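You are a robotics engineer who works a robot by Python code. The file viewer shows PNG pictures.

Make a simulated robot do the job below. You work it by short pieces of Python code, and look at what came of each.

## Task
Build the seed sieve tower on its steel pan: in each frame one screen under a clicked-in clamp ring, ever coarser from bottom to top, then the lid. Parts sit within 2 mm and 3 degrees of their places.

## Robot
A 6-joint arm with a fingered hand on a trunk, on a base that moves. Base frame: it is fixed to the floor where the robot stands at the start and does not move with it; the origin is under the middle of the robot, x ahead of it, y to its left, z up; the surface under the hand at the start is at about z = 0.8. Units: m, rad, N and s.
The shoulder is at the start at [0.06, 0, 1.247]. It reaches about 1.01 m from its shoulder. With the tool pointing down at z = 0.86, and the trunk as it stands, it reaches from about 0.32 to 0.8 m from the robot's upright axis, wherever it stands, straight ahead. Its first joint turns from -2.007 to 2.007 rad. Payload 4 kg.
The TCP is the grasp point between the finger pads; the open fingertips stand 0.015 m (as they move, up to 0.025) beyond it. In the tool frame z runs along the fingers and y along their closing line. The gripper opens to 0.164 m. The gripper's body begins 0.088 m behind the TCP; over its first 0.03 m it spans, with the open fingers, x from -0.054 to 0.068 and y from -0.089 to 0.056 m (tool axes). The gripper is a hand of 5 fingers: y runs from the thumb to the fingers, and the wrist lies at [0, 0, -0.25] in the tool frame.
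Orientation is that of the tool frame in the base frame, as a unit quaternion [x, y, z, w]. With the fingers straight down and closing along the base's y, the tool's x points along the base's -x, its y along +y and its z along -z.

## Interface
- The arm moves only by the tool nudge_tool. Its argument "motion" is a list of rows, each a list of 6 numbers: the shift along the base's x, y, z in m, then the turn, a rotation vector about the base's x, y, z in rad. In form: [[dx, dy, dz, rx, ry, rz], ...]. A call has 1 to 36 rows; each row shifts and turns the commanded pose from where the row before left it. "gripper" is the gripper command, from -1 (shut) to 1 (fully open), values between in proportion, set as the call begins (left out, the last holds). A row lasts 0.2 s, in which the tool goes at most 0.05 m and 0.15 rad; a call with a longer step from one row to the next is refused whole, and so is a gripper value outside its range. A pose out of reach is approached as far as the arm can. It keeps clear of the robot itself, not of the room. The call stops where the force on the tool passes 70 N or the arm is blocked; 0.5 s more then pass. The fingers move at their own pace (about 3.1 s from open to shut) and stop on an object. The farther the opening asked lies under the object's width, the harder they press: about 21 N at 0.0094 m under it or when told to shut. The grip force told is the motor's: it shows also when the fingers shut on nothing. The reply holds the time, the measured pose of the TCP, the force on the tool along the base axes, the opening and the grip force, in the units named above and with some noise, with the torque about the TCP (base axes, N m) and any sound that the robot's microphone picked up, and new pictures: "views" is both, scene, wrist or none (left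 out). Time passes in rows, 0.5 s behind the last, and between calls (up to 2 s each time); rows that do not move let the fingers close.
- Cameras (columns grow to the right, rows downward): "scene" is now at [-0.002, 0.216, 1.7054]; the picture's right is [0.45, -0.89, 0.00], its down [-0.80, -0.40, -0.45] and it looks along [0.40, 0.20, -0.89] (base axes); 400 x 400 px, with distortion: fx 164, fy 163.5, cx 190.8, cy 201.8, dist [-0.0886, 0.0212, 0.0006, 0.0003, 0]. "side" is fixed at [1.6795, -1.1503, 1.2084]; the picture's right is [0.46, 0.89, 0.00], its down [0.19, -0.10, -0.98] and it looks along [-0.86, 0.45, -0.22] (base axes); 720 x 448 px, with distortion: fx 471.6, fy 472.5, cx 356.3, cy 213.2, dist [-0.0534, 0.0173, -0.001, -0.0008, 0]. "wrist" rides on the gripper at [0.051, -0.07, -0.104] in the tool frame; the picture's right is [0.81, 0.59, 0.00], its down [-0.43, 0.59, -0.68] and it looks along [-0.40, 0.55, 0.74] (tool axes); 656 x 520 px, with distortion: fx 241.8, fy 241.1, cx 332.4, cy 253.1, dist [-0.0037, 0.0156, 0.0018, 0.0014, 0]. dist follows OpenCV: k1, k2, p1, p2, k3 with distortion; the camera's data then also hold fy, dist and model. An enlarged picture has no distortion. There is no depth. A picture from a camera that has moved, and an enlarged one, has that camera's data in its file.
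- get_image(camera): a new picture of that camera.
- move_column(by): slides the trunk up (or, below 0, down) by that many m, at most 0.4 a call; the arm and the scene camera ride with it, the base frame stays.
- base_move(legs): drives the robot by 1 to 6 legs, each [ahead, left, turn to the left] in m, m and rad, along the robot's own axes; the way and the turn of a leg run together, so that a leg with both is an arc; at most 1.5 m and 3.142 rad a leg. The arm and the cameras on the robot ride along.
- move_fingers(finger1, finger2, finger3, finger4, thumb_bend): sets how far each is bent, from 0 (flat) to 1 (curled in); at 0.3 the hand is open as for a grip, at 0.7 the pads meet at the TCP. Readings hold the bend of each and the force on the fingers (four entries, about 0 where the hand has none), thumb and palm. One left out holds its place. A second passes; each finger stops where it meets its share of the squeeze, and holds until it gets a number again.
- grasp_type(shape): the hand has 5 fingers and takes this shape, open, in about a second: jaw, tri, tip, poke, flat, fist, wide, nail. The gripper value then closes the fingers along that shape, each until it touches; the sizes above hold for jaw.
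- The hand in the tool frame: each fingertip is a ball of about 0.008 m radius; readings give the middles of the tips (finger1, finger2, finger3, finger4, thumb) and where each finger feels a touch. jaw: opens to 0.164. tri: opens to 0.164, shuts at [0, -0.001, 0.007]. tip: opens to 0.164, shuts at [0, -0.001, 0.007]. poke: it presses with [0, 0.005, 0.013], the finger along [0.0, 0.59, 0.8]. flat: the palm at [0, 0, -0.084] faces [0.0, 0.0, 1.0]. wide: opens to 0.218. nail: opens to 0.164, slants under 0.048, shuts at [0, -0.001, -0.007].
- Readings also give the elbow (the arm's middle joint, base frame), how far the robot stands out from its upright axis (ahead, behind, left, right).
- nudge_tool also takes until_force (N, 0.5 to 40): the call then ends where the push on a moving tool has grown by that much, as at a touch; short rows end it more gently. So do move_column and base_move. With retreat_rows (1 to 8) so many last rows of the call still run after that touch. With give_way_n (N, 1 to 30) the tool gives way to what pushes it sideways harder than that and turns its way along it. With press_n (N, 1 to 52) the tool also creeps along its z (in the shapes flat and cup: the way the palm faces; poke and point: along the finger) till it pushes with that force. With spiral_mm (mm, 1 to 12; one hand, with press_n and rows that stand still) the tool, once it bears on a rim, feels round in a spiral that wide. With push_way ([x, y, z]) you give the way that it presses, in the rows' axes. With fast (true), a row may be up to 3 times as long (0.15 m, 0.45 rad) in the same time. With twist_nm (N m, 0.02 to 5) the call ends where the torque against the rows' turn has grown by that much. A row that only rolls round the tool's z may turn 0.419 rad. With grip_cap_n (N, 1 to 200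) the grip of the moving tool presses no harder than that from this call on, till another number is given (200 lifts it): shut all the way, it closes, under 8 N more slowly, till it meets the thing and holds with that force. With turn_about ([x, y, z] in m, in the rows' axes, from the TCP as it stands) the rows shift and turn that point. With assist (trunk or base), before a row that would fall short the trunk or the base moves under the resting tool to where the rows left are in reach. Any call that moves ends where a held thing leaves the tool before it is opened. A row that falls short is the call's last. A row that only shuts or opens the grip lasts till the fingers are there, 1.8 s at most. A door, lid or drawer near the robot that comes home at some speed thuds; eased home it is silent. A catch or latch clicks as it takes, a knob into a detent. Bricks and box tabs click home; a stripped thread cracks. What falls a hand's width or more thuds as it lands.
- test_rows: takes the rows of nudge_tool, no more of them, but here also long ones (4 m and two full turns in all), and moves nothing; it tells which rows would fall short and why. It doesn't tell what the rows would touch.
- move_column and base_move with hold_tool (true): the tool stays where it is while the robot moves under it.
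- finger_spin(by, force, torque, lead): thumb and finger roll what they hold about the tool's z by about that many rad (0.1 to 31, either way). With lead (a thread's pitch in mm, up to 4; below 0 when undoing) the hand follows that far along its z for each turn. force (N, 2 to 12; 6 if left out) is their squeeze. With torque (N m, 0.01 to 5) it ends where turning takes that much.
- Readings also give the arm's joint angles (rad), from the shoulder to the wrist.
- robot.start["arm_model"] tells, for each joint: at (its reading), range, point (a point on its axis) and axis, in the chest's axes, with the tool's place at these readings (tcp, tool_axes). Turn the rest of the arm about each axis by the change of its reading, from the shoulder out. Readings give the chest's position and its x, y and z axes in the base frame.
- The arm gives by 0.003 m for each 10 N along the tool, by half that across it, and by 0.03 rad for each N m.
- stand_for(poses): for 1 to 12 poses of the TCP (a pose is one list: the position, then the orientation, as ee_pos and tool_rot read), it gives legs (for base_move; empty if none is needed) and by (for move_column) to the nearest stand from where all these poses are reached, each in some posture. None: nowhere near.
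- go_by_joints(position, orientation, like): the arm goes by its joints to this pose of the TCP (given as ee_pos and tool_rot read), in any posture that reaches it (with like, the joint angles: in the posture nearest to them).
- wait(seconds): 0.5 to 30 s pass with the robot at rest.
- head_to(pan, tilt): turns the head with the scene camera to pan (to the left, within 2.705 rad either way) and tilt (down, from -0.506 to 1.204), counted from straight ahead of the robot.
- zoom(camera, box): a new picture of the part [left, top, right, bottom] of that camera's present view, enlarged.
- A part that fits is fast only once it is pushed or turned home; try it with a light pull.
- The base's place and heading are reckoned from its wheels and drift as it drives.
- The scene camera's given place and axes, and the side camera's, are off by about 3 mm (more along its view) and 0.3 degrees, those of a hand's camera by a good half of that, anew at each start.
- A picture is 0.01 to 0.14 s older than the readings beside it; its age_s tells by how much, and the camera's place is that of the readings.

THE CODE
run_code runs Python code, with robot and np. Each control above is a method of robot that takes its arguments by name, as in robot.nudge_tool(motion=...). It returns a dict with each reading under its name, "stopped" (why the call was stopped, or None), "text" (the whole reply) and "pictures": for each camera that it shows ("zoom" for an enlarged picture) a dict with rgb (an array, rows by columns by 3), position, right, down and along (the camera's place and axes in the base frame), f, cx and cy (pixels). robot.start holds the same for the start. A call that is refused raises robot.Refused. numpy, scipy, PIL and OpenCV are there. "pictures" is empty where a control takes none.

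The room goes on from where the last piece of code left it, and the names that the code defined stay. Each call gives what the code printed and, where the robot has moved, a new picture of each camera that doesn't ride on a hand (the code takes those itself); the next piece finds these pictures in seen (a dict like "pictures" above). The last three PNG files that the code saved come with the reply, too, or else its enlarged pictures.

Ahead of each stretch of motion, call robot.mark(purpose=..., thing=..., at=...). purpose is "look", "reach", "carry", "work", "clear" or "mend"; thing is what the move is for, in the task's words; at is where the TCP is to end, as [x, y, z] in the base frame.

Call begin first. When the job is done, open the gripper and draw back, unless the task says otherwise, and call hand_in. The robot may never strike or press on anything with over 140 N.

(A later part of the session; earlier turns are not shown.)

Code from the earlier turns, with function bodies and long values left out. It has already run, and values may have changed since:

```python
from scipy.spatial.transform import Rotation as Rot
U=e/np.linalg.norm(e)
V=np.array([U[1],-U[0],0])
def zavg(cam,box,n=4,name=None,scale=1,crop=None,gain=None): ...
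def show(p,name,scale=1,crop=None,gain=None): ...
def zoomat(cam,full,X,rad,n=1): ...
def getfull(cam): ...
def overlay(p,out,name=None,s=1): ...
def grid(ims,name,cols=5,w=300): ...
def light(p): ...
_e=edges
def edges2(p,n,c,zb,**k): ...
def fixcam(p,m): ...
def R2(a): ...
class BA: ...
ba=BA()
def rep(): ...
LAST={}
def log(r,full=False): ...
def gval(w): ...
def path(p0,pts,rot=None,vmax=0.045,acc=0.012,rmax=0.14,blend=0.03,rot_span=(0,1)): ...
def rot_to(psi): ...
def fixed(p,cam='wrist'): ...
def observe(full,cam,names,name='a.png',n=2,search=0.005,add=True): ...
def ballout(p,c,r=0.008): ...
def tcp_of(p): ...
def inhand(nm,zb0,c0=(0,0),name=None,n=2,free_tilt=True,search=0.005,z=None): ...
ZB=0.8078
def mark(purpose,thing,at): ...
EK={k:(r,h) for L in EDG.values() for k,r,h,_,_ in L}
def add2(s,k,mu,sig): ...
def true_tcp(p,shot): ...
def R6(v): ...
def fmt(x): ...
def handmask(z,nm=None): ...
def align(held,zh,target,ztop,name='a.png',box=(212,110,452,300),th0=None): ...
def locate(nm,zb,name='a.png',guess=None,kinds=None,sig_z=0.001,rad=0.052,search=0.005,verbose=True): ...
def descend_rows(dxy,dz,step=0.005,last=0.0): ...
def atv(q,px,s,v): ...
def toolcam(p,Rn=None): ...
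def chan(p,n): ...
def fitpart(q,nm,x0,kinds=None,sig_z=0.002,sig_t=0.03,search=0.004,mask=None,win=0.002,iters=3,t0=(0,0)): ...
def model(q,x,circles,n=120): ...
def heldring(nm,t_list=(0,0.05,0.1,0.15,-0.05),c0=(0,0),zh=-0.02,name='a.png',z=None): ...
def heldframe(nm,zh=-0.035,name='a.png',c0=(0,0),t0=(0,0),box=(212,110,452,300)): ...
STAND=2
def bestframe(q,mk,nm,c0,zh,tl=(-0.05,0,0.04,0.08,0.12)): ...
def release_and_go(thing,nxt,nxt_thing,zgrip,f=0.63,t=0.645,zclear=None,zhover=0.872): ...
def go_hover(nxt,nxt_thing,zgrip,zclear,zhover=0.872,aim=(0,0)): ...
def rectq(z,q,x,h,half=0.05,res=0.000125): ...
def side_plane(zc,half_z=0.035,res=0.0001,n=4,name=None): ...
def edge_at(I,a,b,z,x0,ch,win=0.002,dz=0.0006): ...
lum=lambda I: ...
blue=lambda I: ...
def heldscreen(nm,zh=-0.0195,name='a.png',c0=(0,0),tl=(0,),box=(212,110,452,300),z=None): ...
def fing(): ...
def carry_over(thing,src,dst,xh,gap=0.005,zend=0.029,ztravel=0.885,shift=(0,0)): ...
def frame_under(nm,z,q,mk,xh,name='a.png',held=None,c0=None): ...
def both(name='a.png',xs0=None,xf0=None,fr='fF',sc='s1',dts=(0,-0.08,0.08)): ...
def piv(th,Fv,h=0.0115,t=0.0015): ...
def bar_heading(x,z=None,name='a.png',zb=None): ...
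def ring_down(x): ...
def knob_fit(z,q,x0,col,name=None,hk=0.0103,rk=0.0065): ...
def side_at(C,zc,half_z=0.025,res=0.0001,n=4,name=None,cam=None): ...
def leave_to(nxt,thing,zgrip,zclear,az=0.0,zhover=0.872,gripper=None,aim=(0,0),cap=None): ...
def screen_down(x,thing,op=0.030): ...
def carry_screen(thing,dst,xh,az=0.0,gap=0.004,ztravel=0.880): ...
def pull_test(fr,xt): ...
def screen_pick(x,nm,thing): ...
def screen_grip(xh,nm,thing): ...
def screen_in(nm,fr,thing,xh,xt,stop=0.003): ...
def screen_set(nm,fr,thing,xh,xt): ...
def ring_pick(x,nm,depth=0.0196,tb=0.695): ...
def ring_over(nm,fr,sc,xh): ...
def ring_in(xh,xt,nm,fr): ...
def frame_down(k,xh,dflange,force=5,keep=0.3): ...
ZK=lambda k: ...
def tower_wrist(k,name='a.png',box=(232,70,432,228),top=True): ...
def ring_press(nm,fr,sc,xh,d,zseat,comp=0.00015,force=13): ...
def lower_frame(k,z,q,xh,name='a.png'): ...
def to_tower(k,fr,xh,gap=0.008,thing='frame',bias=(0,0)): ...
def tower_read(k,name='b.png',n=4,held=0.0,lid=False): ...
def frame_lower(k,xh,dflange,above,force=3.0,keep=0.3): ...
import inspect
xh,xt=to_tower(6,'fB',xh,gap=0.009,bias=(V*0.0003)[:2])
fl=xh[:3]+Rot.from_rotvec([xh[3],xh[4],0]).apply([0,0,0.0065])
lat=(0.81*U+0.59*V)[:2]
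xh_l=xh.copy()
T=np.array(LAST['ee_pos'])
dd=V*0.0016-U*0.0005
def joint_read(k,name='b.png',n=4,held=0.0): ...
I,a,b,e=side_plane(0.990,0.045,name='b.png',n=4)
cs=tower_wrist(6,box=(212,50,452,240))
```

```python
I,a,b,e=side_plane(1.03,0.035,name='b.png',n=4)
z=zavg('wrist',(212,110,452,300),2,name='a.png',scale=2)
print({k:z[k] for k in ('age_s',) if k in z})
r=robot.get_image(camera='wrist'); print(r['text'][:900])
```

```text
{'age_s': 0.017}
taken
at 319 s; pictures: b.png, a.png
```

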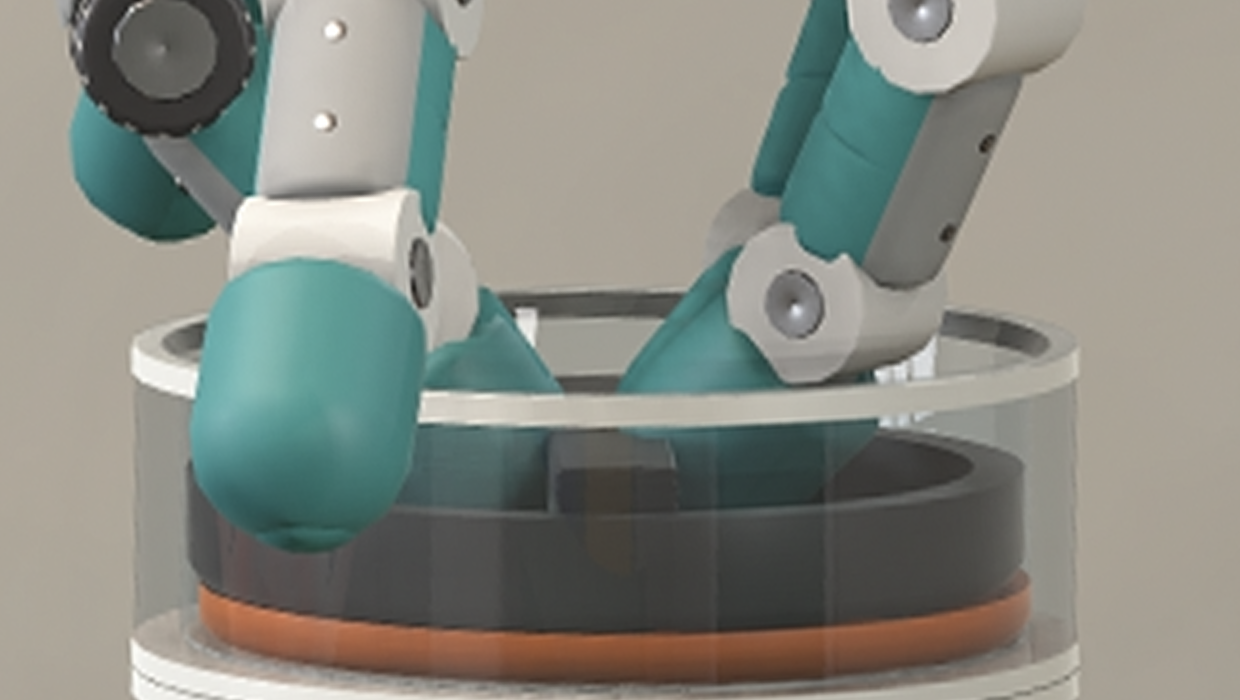

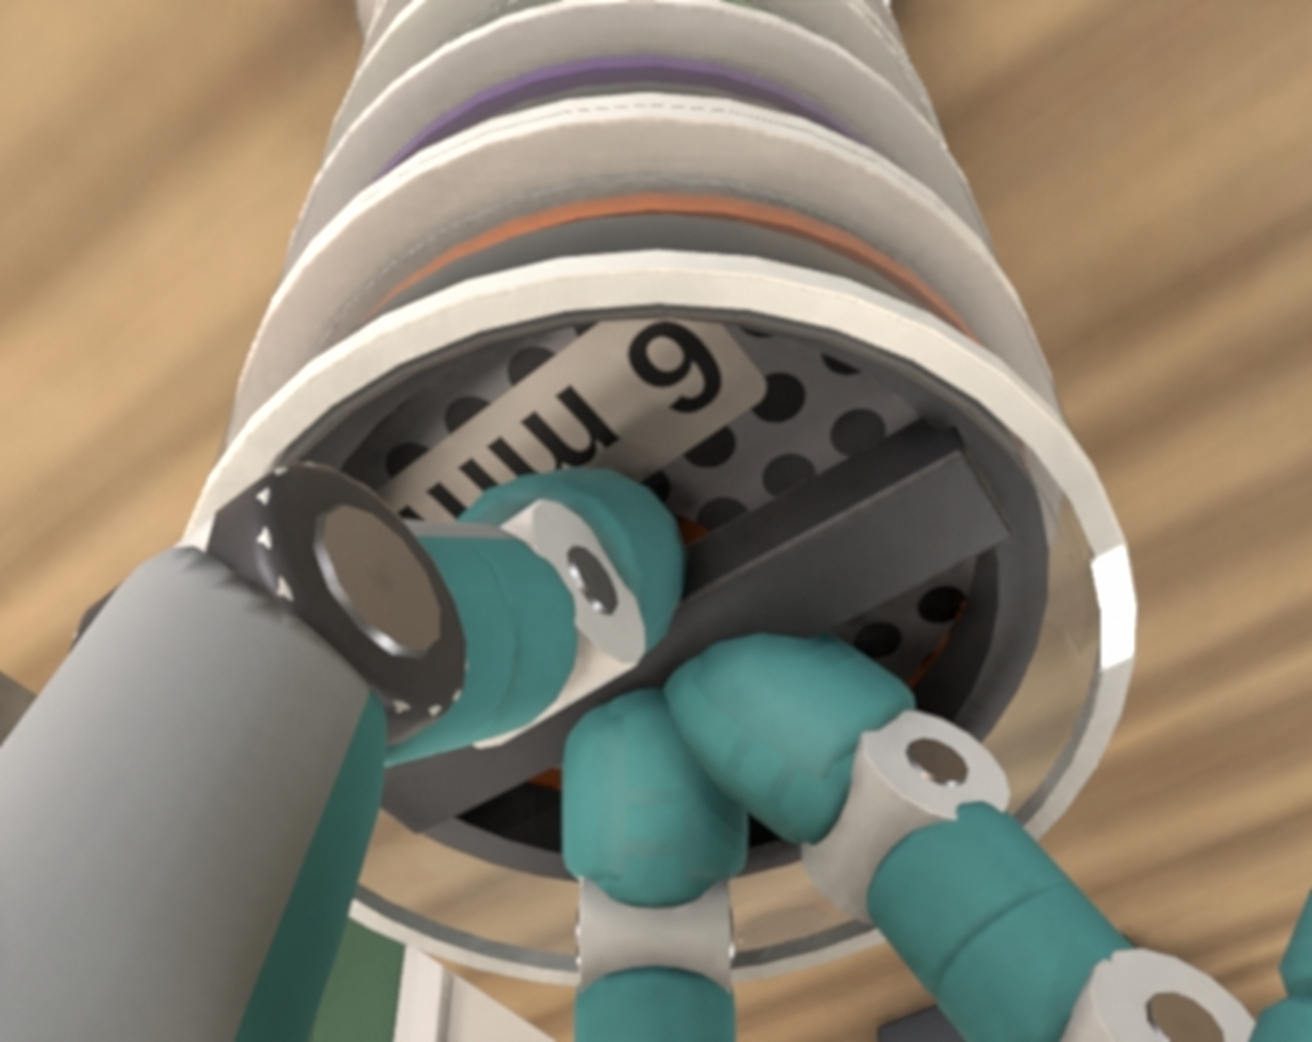

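```python
T=np.array(LAST['ee_pos']); mark('clear','frame',T+[0,0,0.03])
log(robot.move_fingers(finger2=0.648,finger3=0.648,thumb_bend=0.662)); fing()
I,a,b=tower_read(6,name=None)
I,a,b,e=side_plane(1.01,0.05,name='b.png',n=4)
cs=tower_wrist(6,box=(212,70,452,270))
```

```text
t: 320.2 | ee_pos: [0.6996, 0.0081, 1.0259] | force: [-0.4, 0.0, 0.7] | mean force: [-0.21, -0.25, 1.19] | ft_torque: [-0.02, -0.08, 0.01] | grip_width: 0.1062 | grip_force: 0.8 | finger forces: [0.0, 0.2, 0.8, 0.0, 0.0, 0.0] | touch: [-, -, [-0.0264, 0.0352, -0.0018], -, -]
  bend [0.0, 0.64, 0.64, 0.09, 0.66] tips [[0.0129, 0.0158, 0.0068], [-0.0117, 0.0177, 0.0069], [0.0, -0.0173, 0.0071]]
pan at -0.95 width 94.2
level 1 frame -0.35 (w 83.9)  screen +0.55 (w 83.3)  screen in frame +0.90
level 2 frame +0.05 (w 83.7)  screen +0.20 (w 83.2)  screen in frame +0.15
level 3 frame +0.20 (w 83.8)  screen +1.55 (w 83.3)  screen in frame +1.35
level 4 frame +0.05 (w 84.7)  screen +1.70 (w 83.4)  screen in frame +1.65
level 5 frame +0.10 (w 85.0)  screen -1.10 (w 83.2)  screen in frame -1.20
level 6 frame +0.35 (w 83.5)  screen +1.35 (w 83.1)  screen in frame +1.00
flange 1 [0. 0.] lateral 0.0 lat dir uv [0.84 0.55] 41 3.98
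rim 1 [-0.57 -1.15] lateral -1.12 lat dir uv [0.83 0.56] 55 0.53
rim 2 [ 0.11 -0.66] lateral -0.27 lat dir uv [0.84 0.55] 59 0.52
rim 3 [ 0.18 -0.56] lateral -0.16 lat dir uv [0.84 0.55] 60 0.5
rim 4 [-0.66 -0.29] lateral -0.71 lat dir uv [0.83 0.55] 60 0.56
rim 5 [ 0.2  -0.33] lateral -0.01 lat dir uv [0.84 0.55] 60 0.5
rim 6 [0.21 0.3 ] lateral 0.34 lat dir uv [0.84 0.54] 59 0.55
at 320 s; pictures: scene, side, b.png, a.png
```

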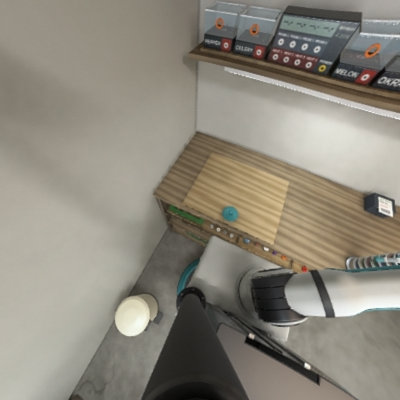

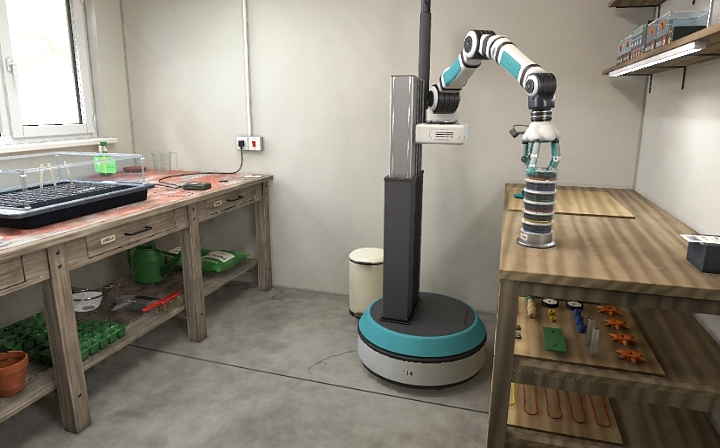

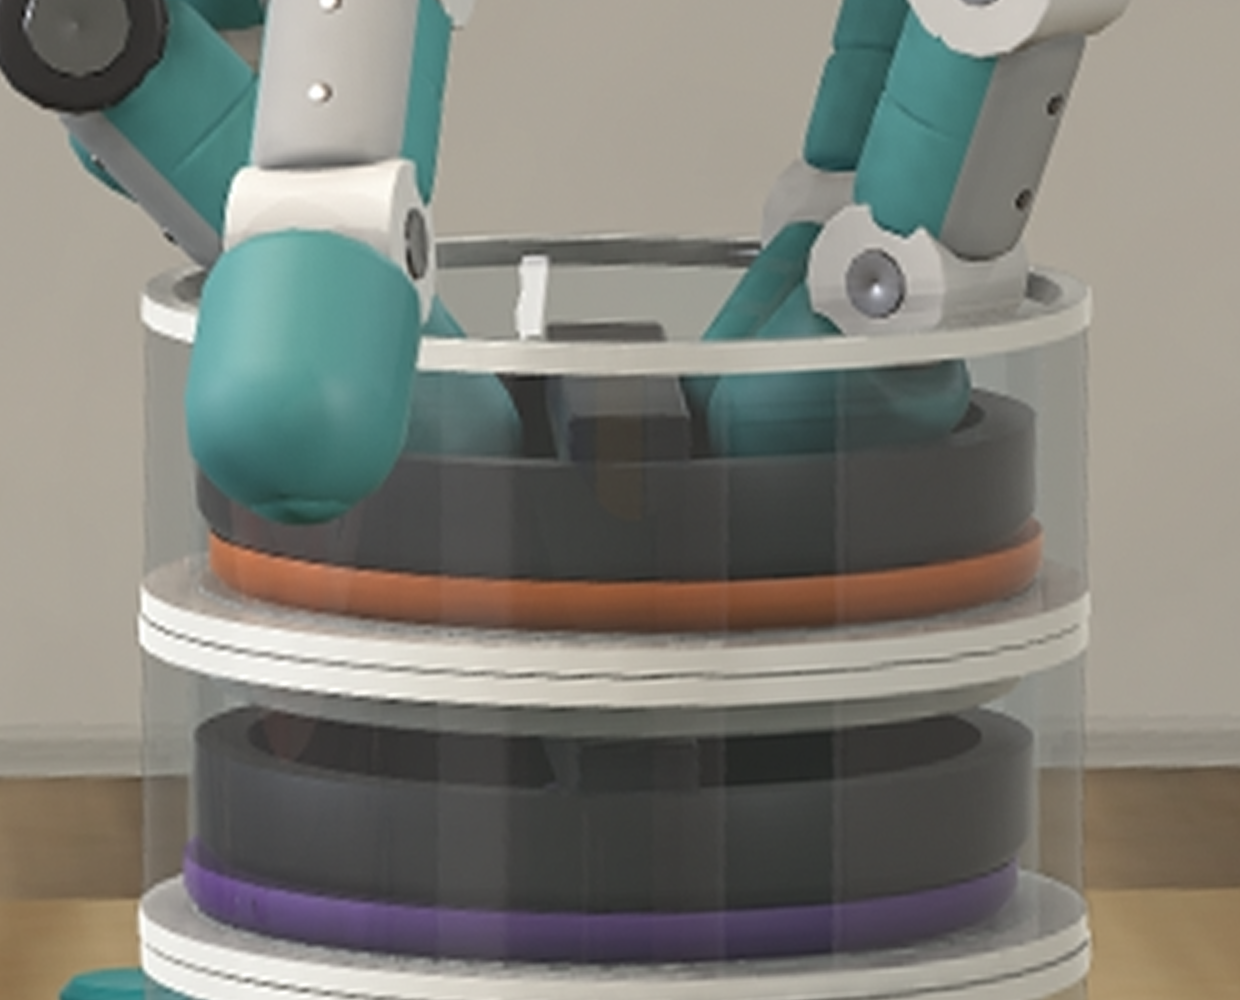

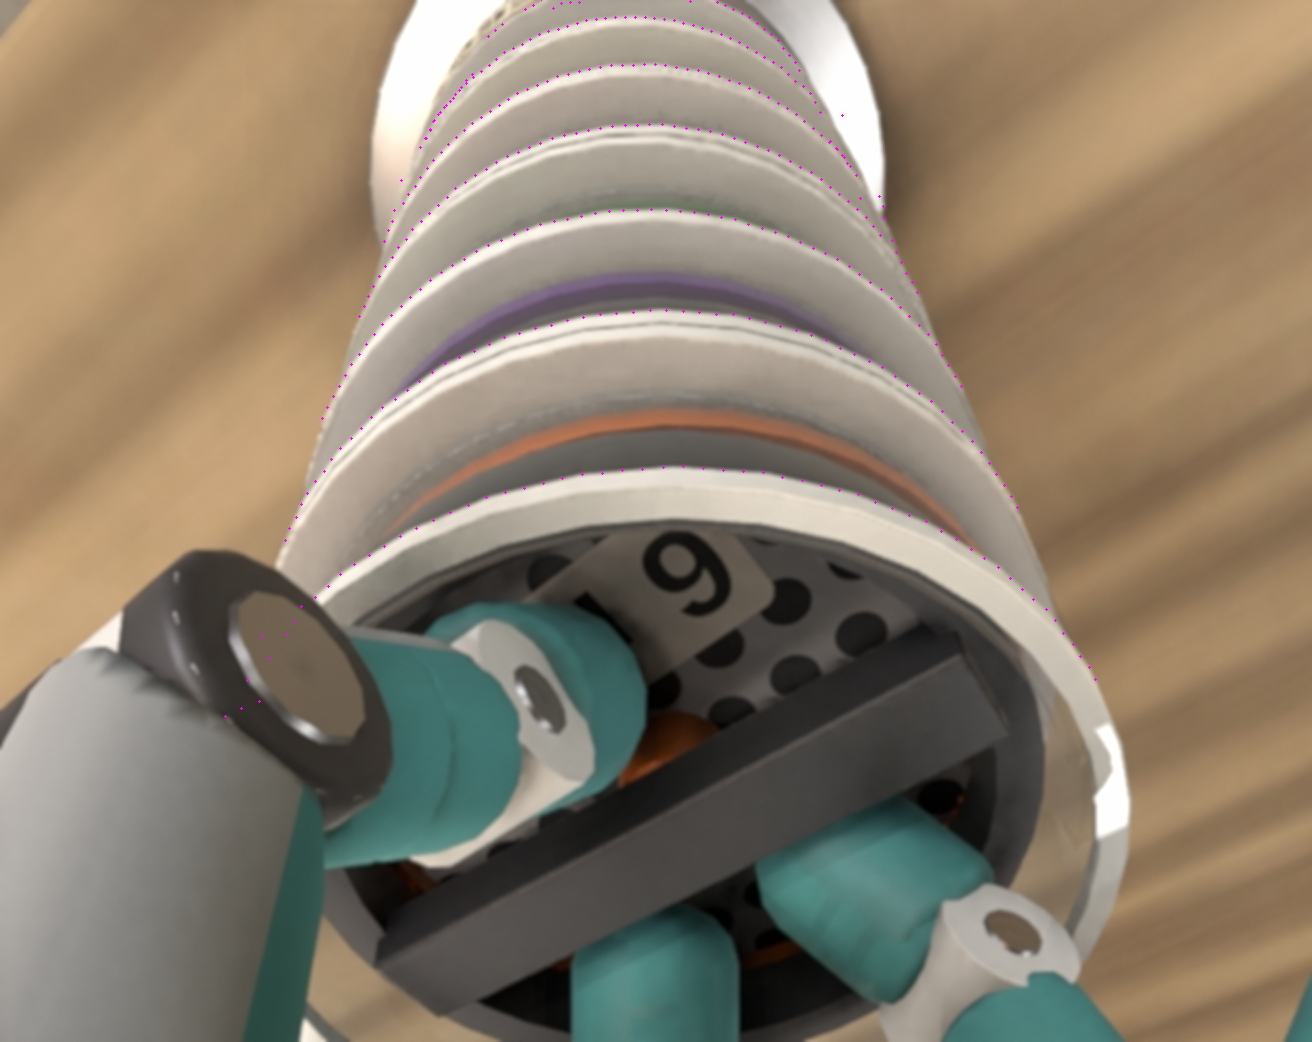

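```python
T=np.array(LAST['ee_pos'])
log(robot.nudge_tool(motion=[R6(-V*0.0005+[0,0,0.003]),R6(-V*0.0006+[0,0,0.007]),R6(-V*0.0006+[0,0,0.011])])); fing()
print(LAST['stopped'])
I,a,b=tower_read(6,name=None)
cl=ba.place('lid',STAND); print(cl)
_=side_at(cl,ZB+0.02,0.03,name='b.png',n=6)
S=getfull('scene'); zz=zoomat('scene',S,[*cl,ZB+0.01],0.07,4); show(zz,'a.png',2)
```

```text
t: 321.3 | ee_pos: [0.6971, 0.0081, 1.0465] | force: [-0.1, -0.1, -0.2] | ft_torque: [0.01, 0.02, 0.02] | grip_width: 0.1062 | grip_force: 0.0 | finger forces: [0.1, 0.1, 0.1, 0.1, 0.0, 0.1] | joints allow a turn about the tool's z of: [4.014, -1.92]
  bend [0.0, 0.64, 0.64, 0.09, 0.66] tips [[0.0124, 0.0173, 0.0058], [-0.0117, 0.0177, 0.0069], [0.0, -0.0173, 0.0071]]
None
pan at -0.95 width 94.2
level 1 frame -0.35 (w 83.9)  screen +0.60 (w 83.4)  screen in frame +0.95
level 2 frame +0.05 (w 83.7)  screen +0.25 (w 83.3)  screen in frame +0.20
level 3 frame +0.20 (w 83.8)  screen +1.55 (w 83.3)  screen in frame +1.35
level 4 frame +0.00 (w 84.6)  screen +1.60 (w 83.4)  screen in frame +1.60
level 5 frame +0.35 (w 84.1)  screen -1.20 (w 83.2)  screen in frame -1.55
level 6 frame +0.15 (w 83.7)  screen +1.15 (w 83.1)  screen in frame +1.00
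[0.1549 0.5237]
at 321 s; pictures: scene, side, b.png, a.png
```

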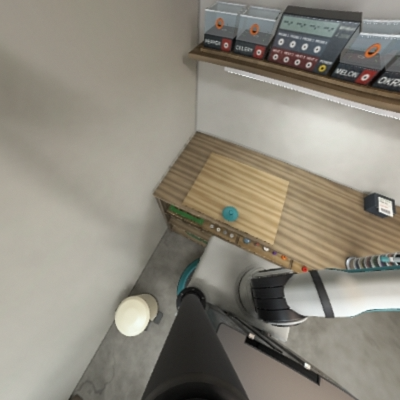

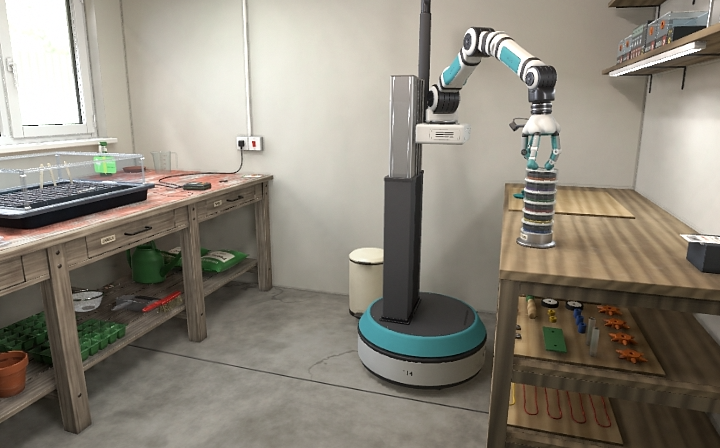

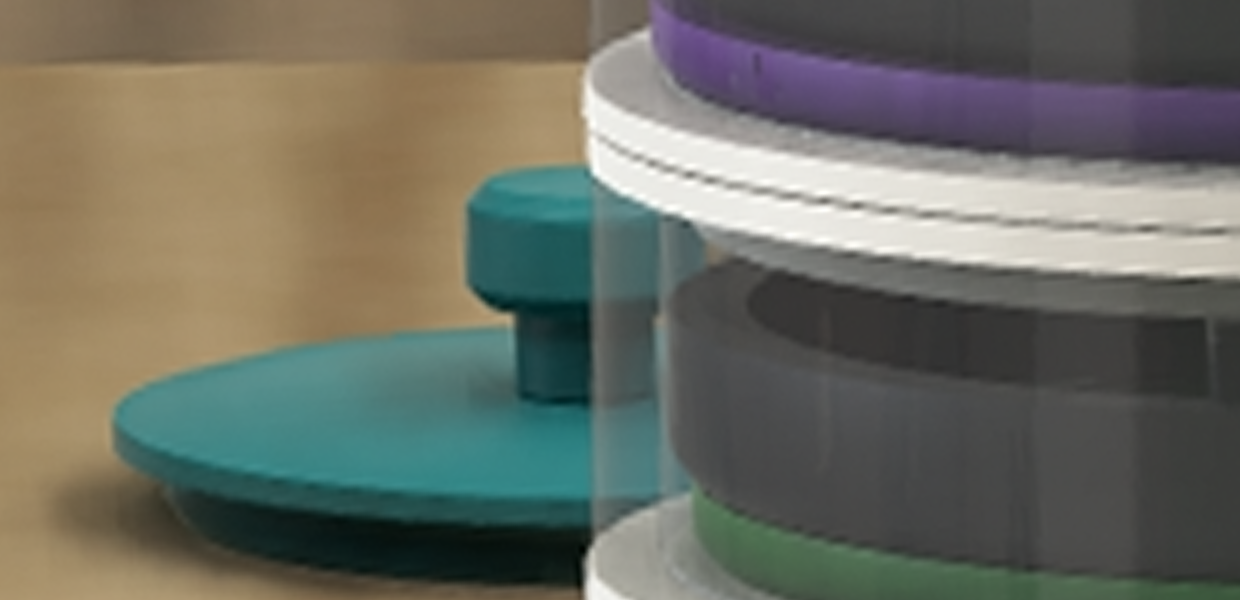

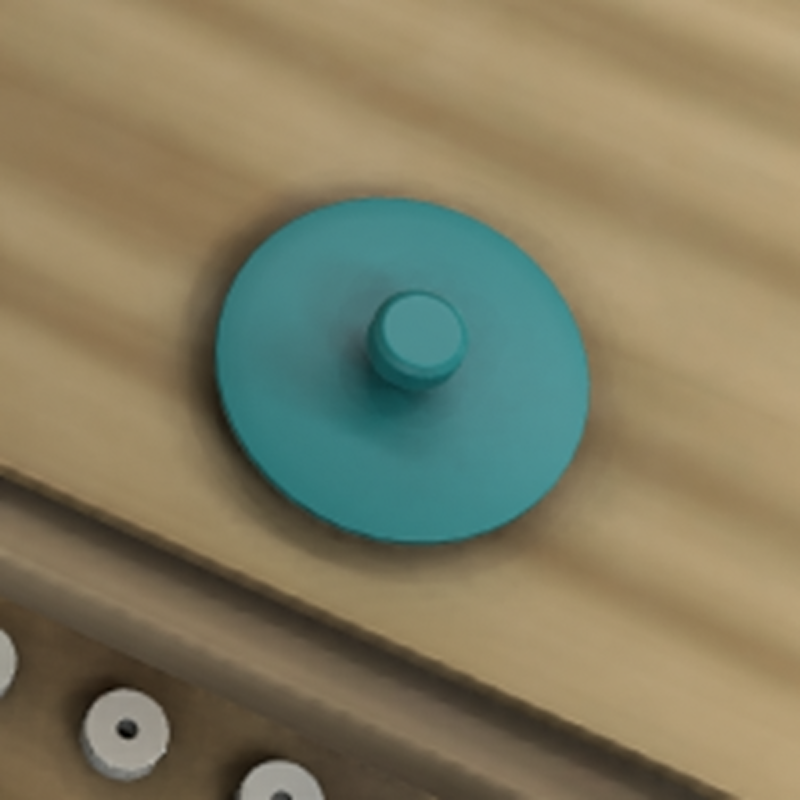

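```python
leave_to('lid','lid',0.841,1.050,az=0.0,zhover=0.884,gripper=gval(0.042),cap=12,aim=(V*0.0025)[:2])
print(LAST['stopped'],LAST['tool_rot'])
x=locate('lid',ZB,search=0.007)
```

```text
21 every row is in reach
t: 326.6 | ee_pos: [0.1527, 0.5222, 0.8818] | force: [0.3, -0.3, 0.1] | ft_torque: [-0.02, 0.0, 0.0] | grip_width: 0.0411 | grip_force: 0.0 | finger forces: [0.0, 0.0, 0.1, 0.0, 0.0, 0.0] | joints allow a turn about the tool's z of: [2.443, -3.491]
tri [0.0, 0.6, 0.6, 0.11, 0.6] [[0.1119, -0.0362, -0.0086], [0.0174, 0.0234, 0.0075], [-0.0175, 0.0232, 0.0068], [-0.106, -0.0338, -0.004], [0.0003, -0.0291, 0.0077]]
None [0.384, 0.923, 0.0, 0.002]
lid from TCP u,v,z mm [ -2.8   3.4 -76.2] tilt deg [0.1 0. ] 0.42 [('lo', 55), ('lob', 37)] | against plan uv [-2.3  0.8]
at 327 s; pictures: scene, side, a.png
```

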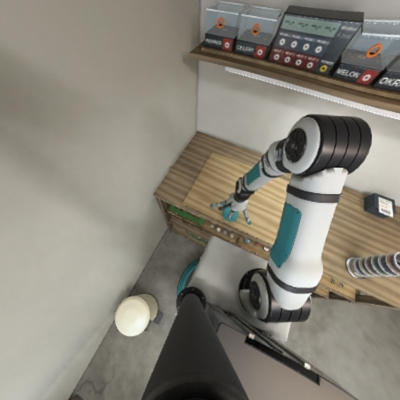

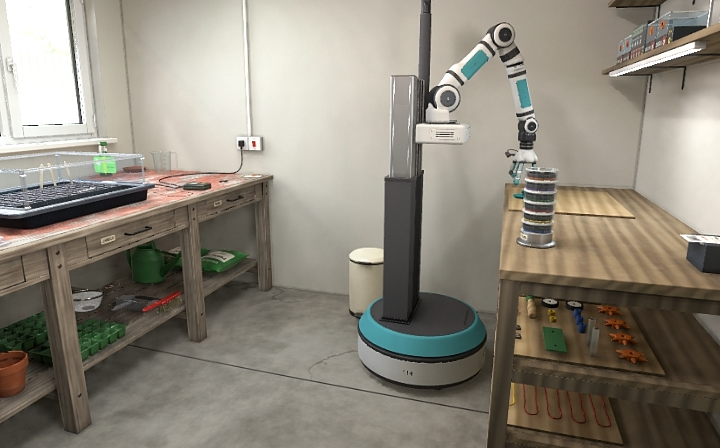

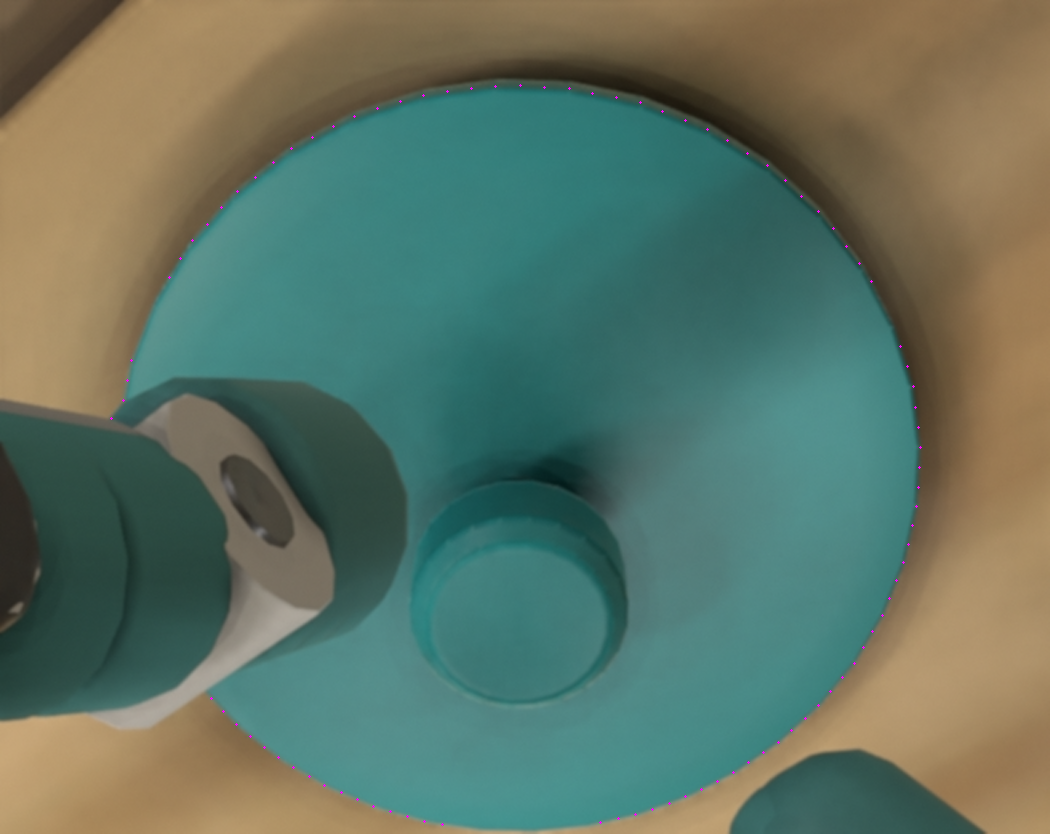

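```python
EK['lo']=(0.047,0.009); EK['lob']=(0.047,0.009)
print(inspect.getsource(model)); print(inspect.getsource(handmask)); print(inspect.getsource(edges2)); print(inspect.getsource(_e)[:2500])
z=zavg('wrist',(232,70,432,228),3); q=toolcam(z)
T=np.array(LAST['ee_pos'])
xl,o,e=fitpart(q,'lid',[*x[:2],ZB-T[2]],sig_z=0.001,sig_t=0.002,mask=handmask(z,'lid')); print(fmt(xl),e)
LIDC=[(0.047,0.009),(0.047,0.006),(0.012,0.0306),(0.012,0.0224),(0.0098,0.033)]
overlay(z,o+model(q,xl,LIDC[1:],60),'a.png',2)
```

```text
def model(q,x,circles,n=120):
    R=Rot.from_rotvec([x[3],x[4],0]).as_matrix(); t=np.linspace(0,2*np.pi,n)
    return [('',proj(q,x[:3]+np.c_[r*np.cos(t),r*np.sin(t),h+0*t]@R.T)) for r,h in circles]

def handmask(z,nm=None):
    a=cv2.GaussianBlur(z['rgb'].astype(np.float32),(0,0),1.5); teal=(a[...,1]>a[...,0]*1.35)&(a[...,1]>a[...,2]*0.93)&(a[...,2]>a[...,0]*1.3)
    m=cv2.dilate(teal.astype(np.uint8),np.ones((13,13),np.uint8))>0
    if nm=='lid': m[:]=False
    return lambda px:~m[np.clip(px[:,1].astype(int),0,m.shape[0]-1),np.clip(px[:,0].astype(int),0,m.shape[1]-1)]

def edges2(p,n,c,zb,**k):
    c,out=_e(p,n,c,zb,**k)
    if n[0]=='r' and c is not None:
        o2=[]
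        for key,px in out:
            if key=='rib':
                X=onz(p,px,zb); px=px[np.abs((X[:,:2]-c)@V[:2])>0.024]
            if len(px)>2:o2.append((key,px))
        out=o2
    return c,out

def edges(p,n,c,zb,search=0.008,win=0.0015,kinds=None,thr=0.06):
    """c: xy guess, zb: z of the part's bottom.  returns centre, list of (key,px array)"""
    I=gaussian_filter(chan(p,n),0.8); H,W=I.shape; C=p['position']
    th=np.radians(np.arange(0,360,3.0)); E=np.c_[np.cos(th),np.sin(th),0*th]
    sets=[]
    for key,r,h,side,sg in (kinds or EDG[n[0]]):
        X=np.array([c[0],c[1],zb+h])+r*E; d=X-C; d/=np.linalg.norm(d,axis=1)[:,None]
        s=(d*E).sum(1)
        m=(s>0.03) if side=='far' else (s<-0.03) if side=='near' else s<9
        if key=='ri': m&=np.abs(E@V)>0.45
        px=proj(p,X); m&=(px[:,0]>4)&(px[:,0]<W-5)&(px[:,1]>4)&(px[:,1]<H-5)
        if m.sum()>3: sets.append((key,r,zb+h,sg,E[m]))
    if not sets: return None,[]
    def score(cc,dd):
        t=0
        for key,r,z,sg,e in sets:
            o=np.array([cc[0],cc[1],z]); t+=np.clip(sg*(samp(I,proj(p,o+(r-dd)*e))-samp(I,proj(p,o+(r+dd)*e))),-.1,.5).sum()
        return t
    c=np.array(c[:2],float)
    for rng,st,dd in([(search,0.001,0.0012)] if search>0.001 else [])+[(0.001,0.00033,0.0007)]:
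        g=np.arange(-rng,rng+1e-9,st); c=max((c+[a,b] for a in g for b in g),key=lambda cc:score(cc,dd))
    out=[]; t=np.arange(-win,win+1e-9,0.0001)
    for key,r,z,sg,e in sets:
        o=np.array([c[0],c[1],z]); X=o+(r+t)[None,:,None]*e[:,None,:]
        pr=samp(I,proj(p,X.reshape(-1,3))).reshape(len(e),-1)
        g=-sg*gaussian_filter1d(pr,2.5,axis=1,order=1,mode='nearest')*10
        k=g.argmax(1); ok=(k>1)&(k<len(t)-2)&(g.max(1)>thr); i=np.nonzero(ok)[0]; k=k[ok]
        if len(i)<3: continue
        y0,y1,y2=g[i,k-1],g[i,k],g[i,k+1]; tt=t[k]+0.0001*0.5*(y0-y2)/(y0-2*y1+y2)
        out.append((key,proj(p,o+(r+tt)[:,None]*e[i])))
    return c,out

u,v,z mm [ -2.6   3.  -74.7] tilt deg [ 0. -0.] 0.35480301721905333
at 327 s; pictures: a.png
```

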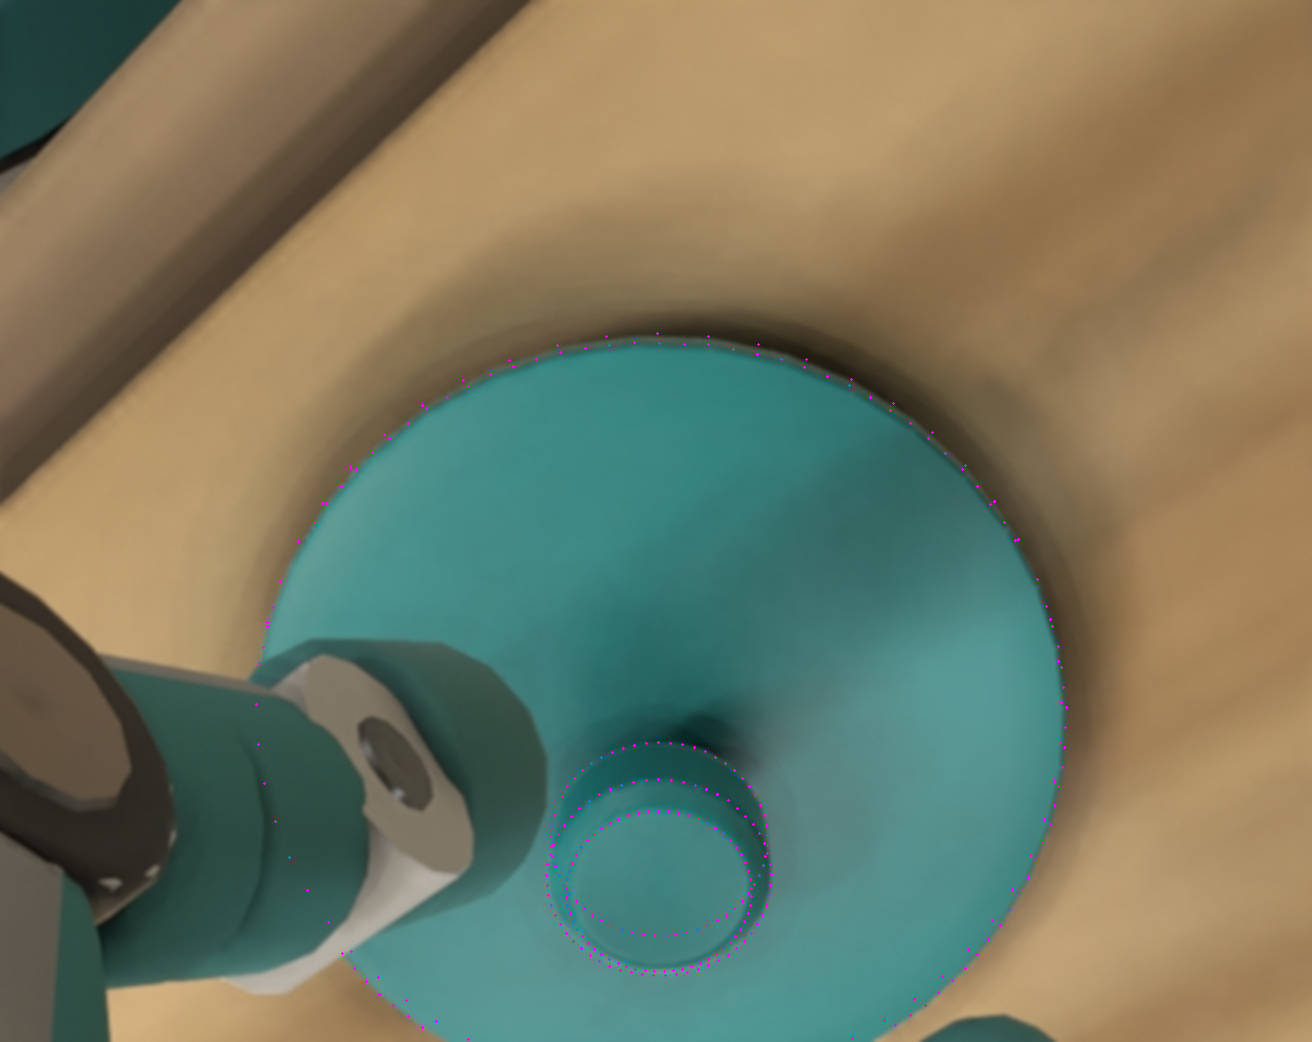

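```python
T=np.array(LAST['ee_pos']); d=xl[:2]; dz=xl[2]+0.0330
mark('reach','lid',T+[*d,dz])
rows=path(T,[T+[*d,dz*0.5],T+[*d,dz]],acc=0.003,vmax=0.012,blend=0.008)
log(robot.nudge_tool(motion=rows)); fing()
def heldlid(c0=(0,0),zh=-0.033,name='a.png',sig_t=0.04,box=(212,110,452,300),t0=(0,0),sig_z=0.002):
    z=zavg('wrist',box,2); q=toolcam(z); mk=handmask(z,'lid')
    xh,o,e=fitpart(q,'lid',[c0[0],c0[1],zh],sig_z=sig_z,sig_t=sig_t,mask=mk,t0=t0); print('lid',fmt(xh),round(e,2),[len(p_) for k,p_ in o])
    if name: overlay(z,o+model(q,xh,LIDC[1:],50),name,2)
    return xh,z,q
xh,z,q=heldlid(sig_t=0.002)
```

```text
t: 328.5 | ee_pos: [0.1575, 0.5218, 0.8417] | force: [0.0, -0.3, -0.4] | ft_torque: [0.01, -0.01, 0.01] | grip_width: 0.0411 | grip_force: 0.0 | finger forces: [0.1, 0.0, 0.0, 0.0, 0.1, 0.0] | joints allow a turn about the tool's z of: [2.618, -3.491]
  bend [0.0, 0.6, 0.6, 0.11, 0.6] tips [[0.0174, 0.0234, 0.0075], [-0.0175, 0.0232, 0.0068], [0.0003, -0.0291, 0.0077]]
lid u,v,z mm [  1.7  -0.5 -33.5] tilt deg [ 0. -0.] 0.35 [56, 35]
at 328 s; pictures: scene, side, a.png
```

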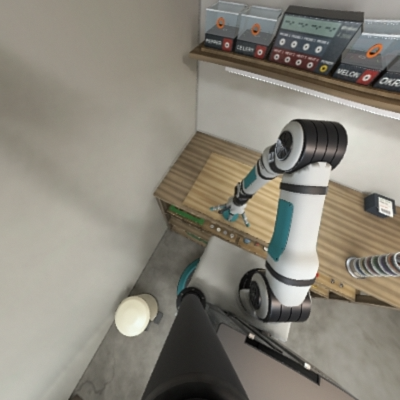

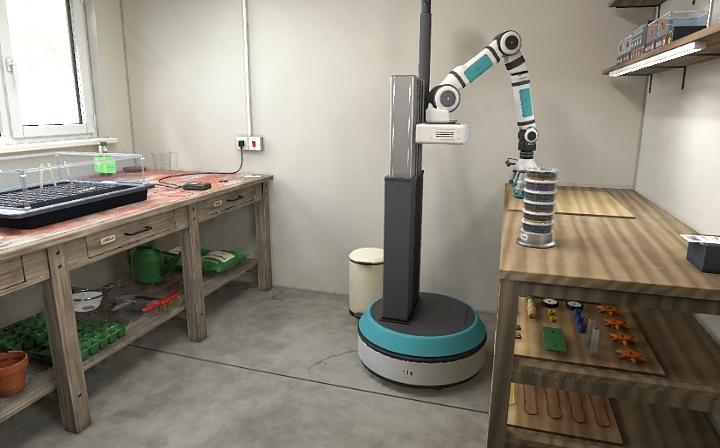

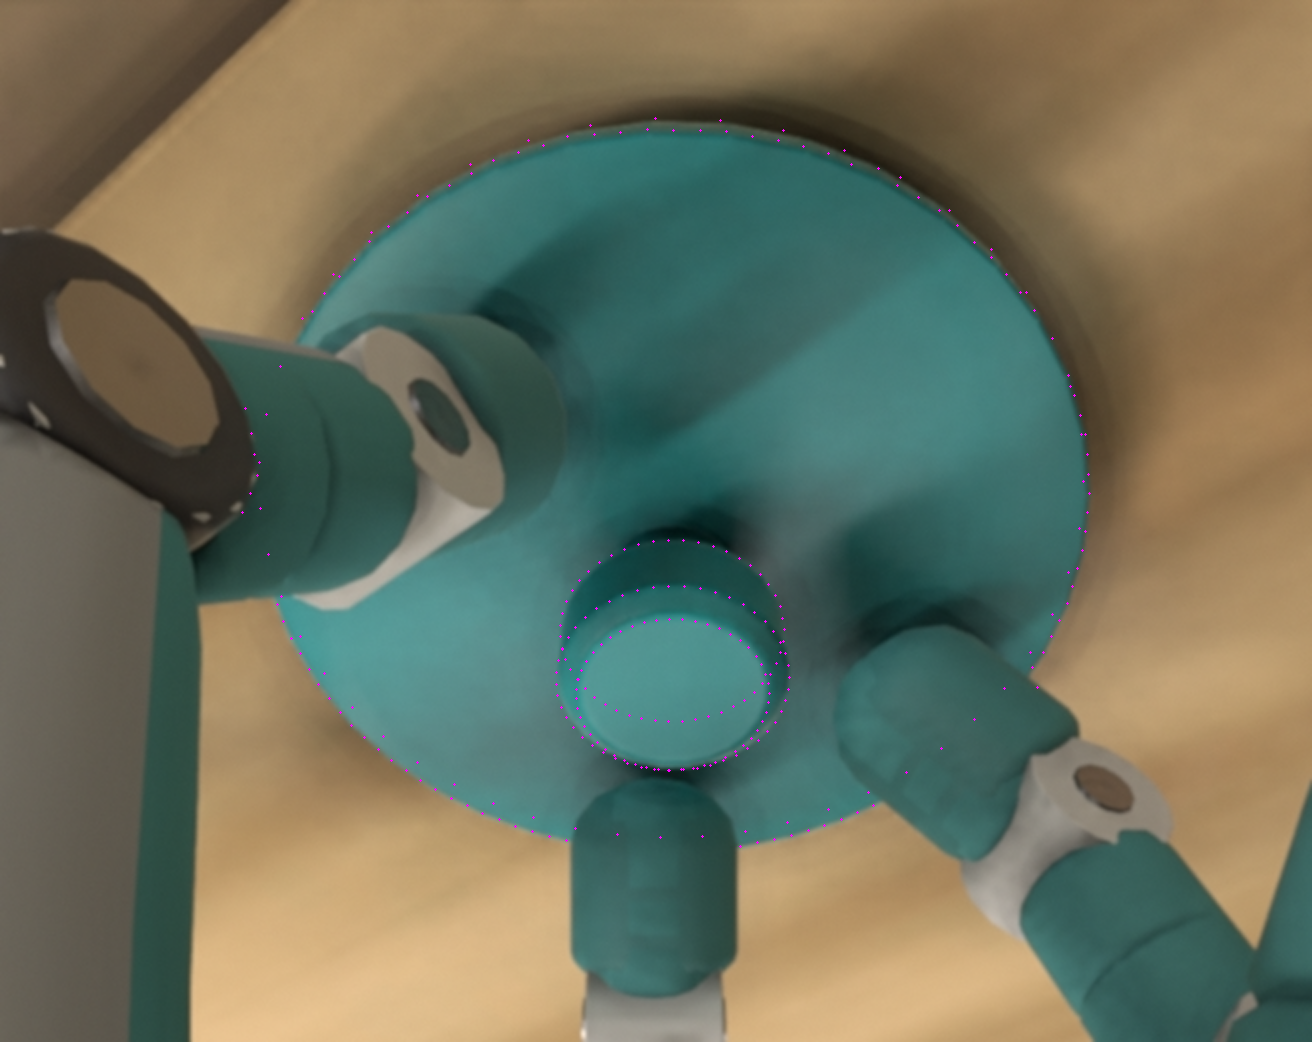

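```python
dd=U*0.0012+[0,0,-0.0004]
log(robot.nudge_tool(motion=[R6(dd),R6([0,0,0]),R6([0,0,0])],gripper=-1,grip_cap_n=12)); fing()
xh,z,q=heldlid()
```

```text
t: 329.5 | ee_pos: [0.1577, 0.5222, 0.8416] | force: [0.3, -0.2, 2.5] | mean force: [-0.11, -0.22, 0.38] | ft_torque: [0.01, -0.02, 0.04] | grip_width: 0.0142 | grip_force: 1.4 | finger forces: [0.0, 2.7, 1.1, 0.0, 3.1, 0.0] | touch: [-, [0.0071, 0.0116, 0.0095], [-0.0061, 0.0096, 0.008], -, [-0.0001, -0.0107, 0.0077]] | joints allow a turn about the tool's z of: [2.618, -3.491]
  bend [0.0, 0.64, 0.64, 0.0, 0.67] tips [[0.0114, 0.0163, 0.0094], [-0.0112, 0.0147, 0.0074], [0.0007, -0.0178, 0.0079]]
lid u,v,z mm [  0.4  -0.8 -34. ] tilt deg [ 0.2 -0. ] 0.29 [52, 35]
at 329 s; pictures: scene, side, a.png
```

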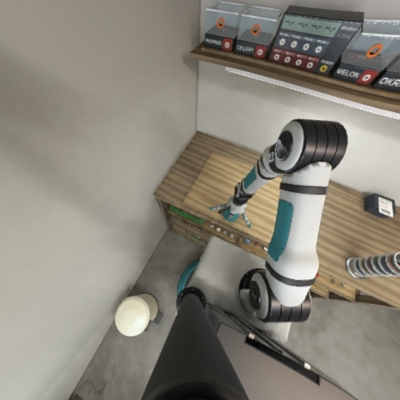

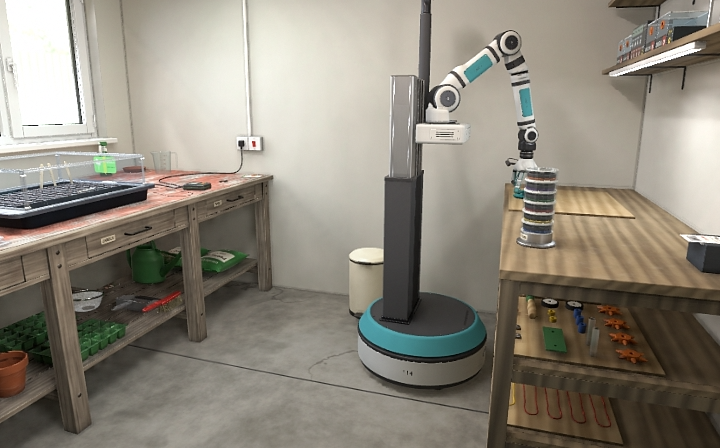

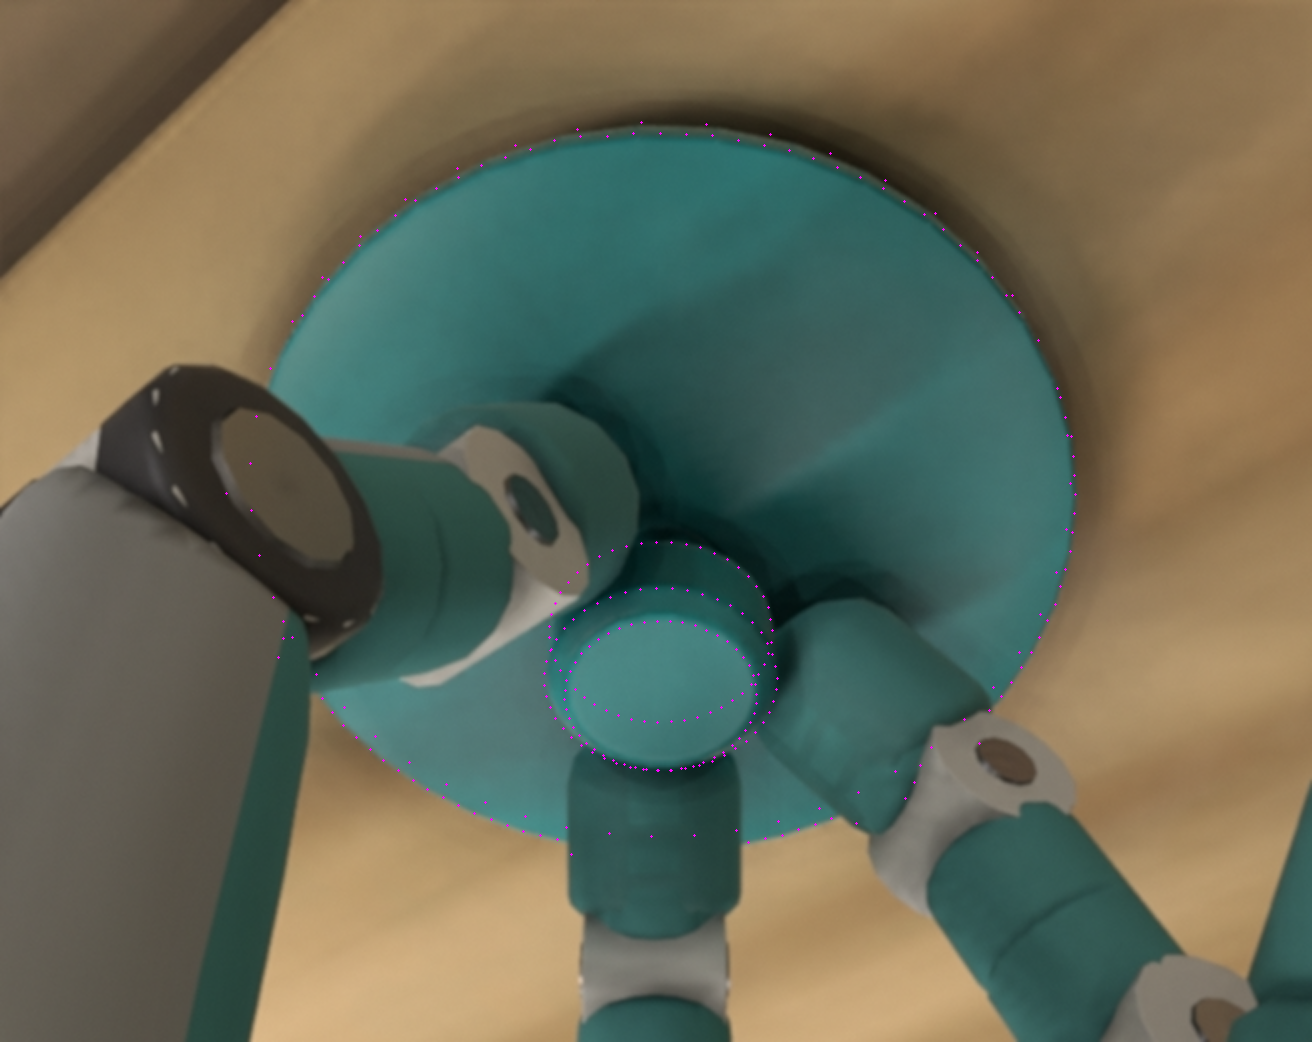

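```python
log(robot.wait(seconds=0.6)); fing()
xh,z,q=heldlid()
```

```text
t: 330.1 | ee_pos: [0.1556, 0.5224, 0.841] | force: [-0.2, -0.7, 1.1] | mean force: [0.0, 0.06, 1.24] | ft_torque: [0.04, -0.02, -0.01] | grip_width: 0.0163 | grip_force: 8.4 | finger forces: [0.1, 7.3, 4.3, 0.0, 10.1, 0.1] | touch: [-, [0.0076, 0.011, 0.0074], [-0.0067, 0.0102, 0.0063], -, [0.0002, -0.0106, 0.0068]]
  bend [0.12, 0.64, 0.65, 0.11, 0.66] tips [[0.01, 0.0153, 0.0083], [-0.0101, 0.0142, 0.0067], [-0.0001, -0.0172, 0.007]]
lid u,v,z mm [  0.4  -0.5 -33.1] tilt deg [0. 0.] 0.34 [51, 35]
at 330 s; pictures: scene, side, a.png
```

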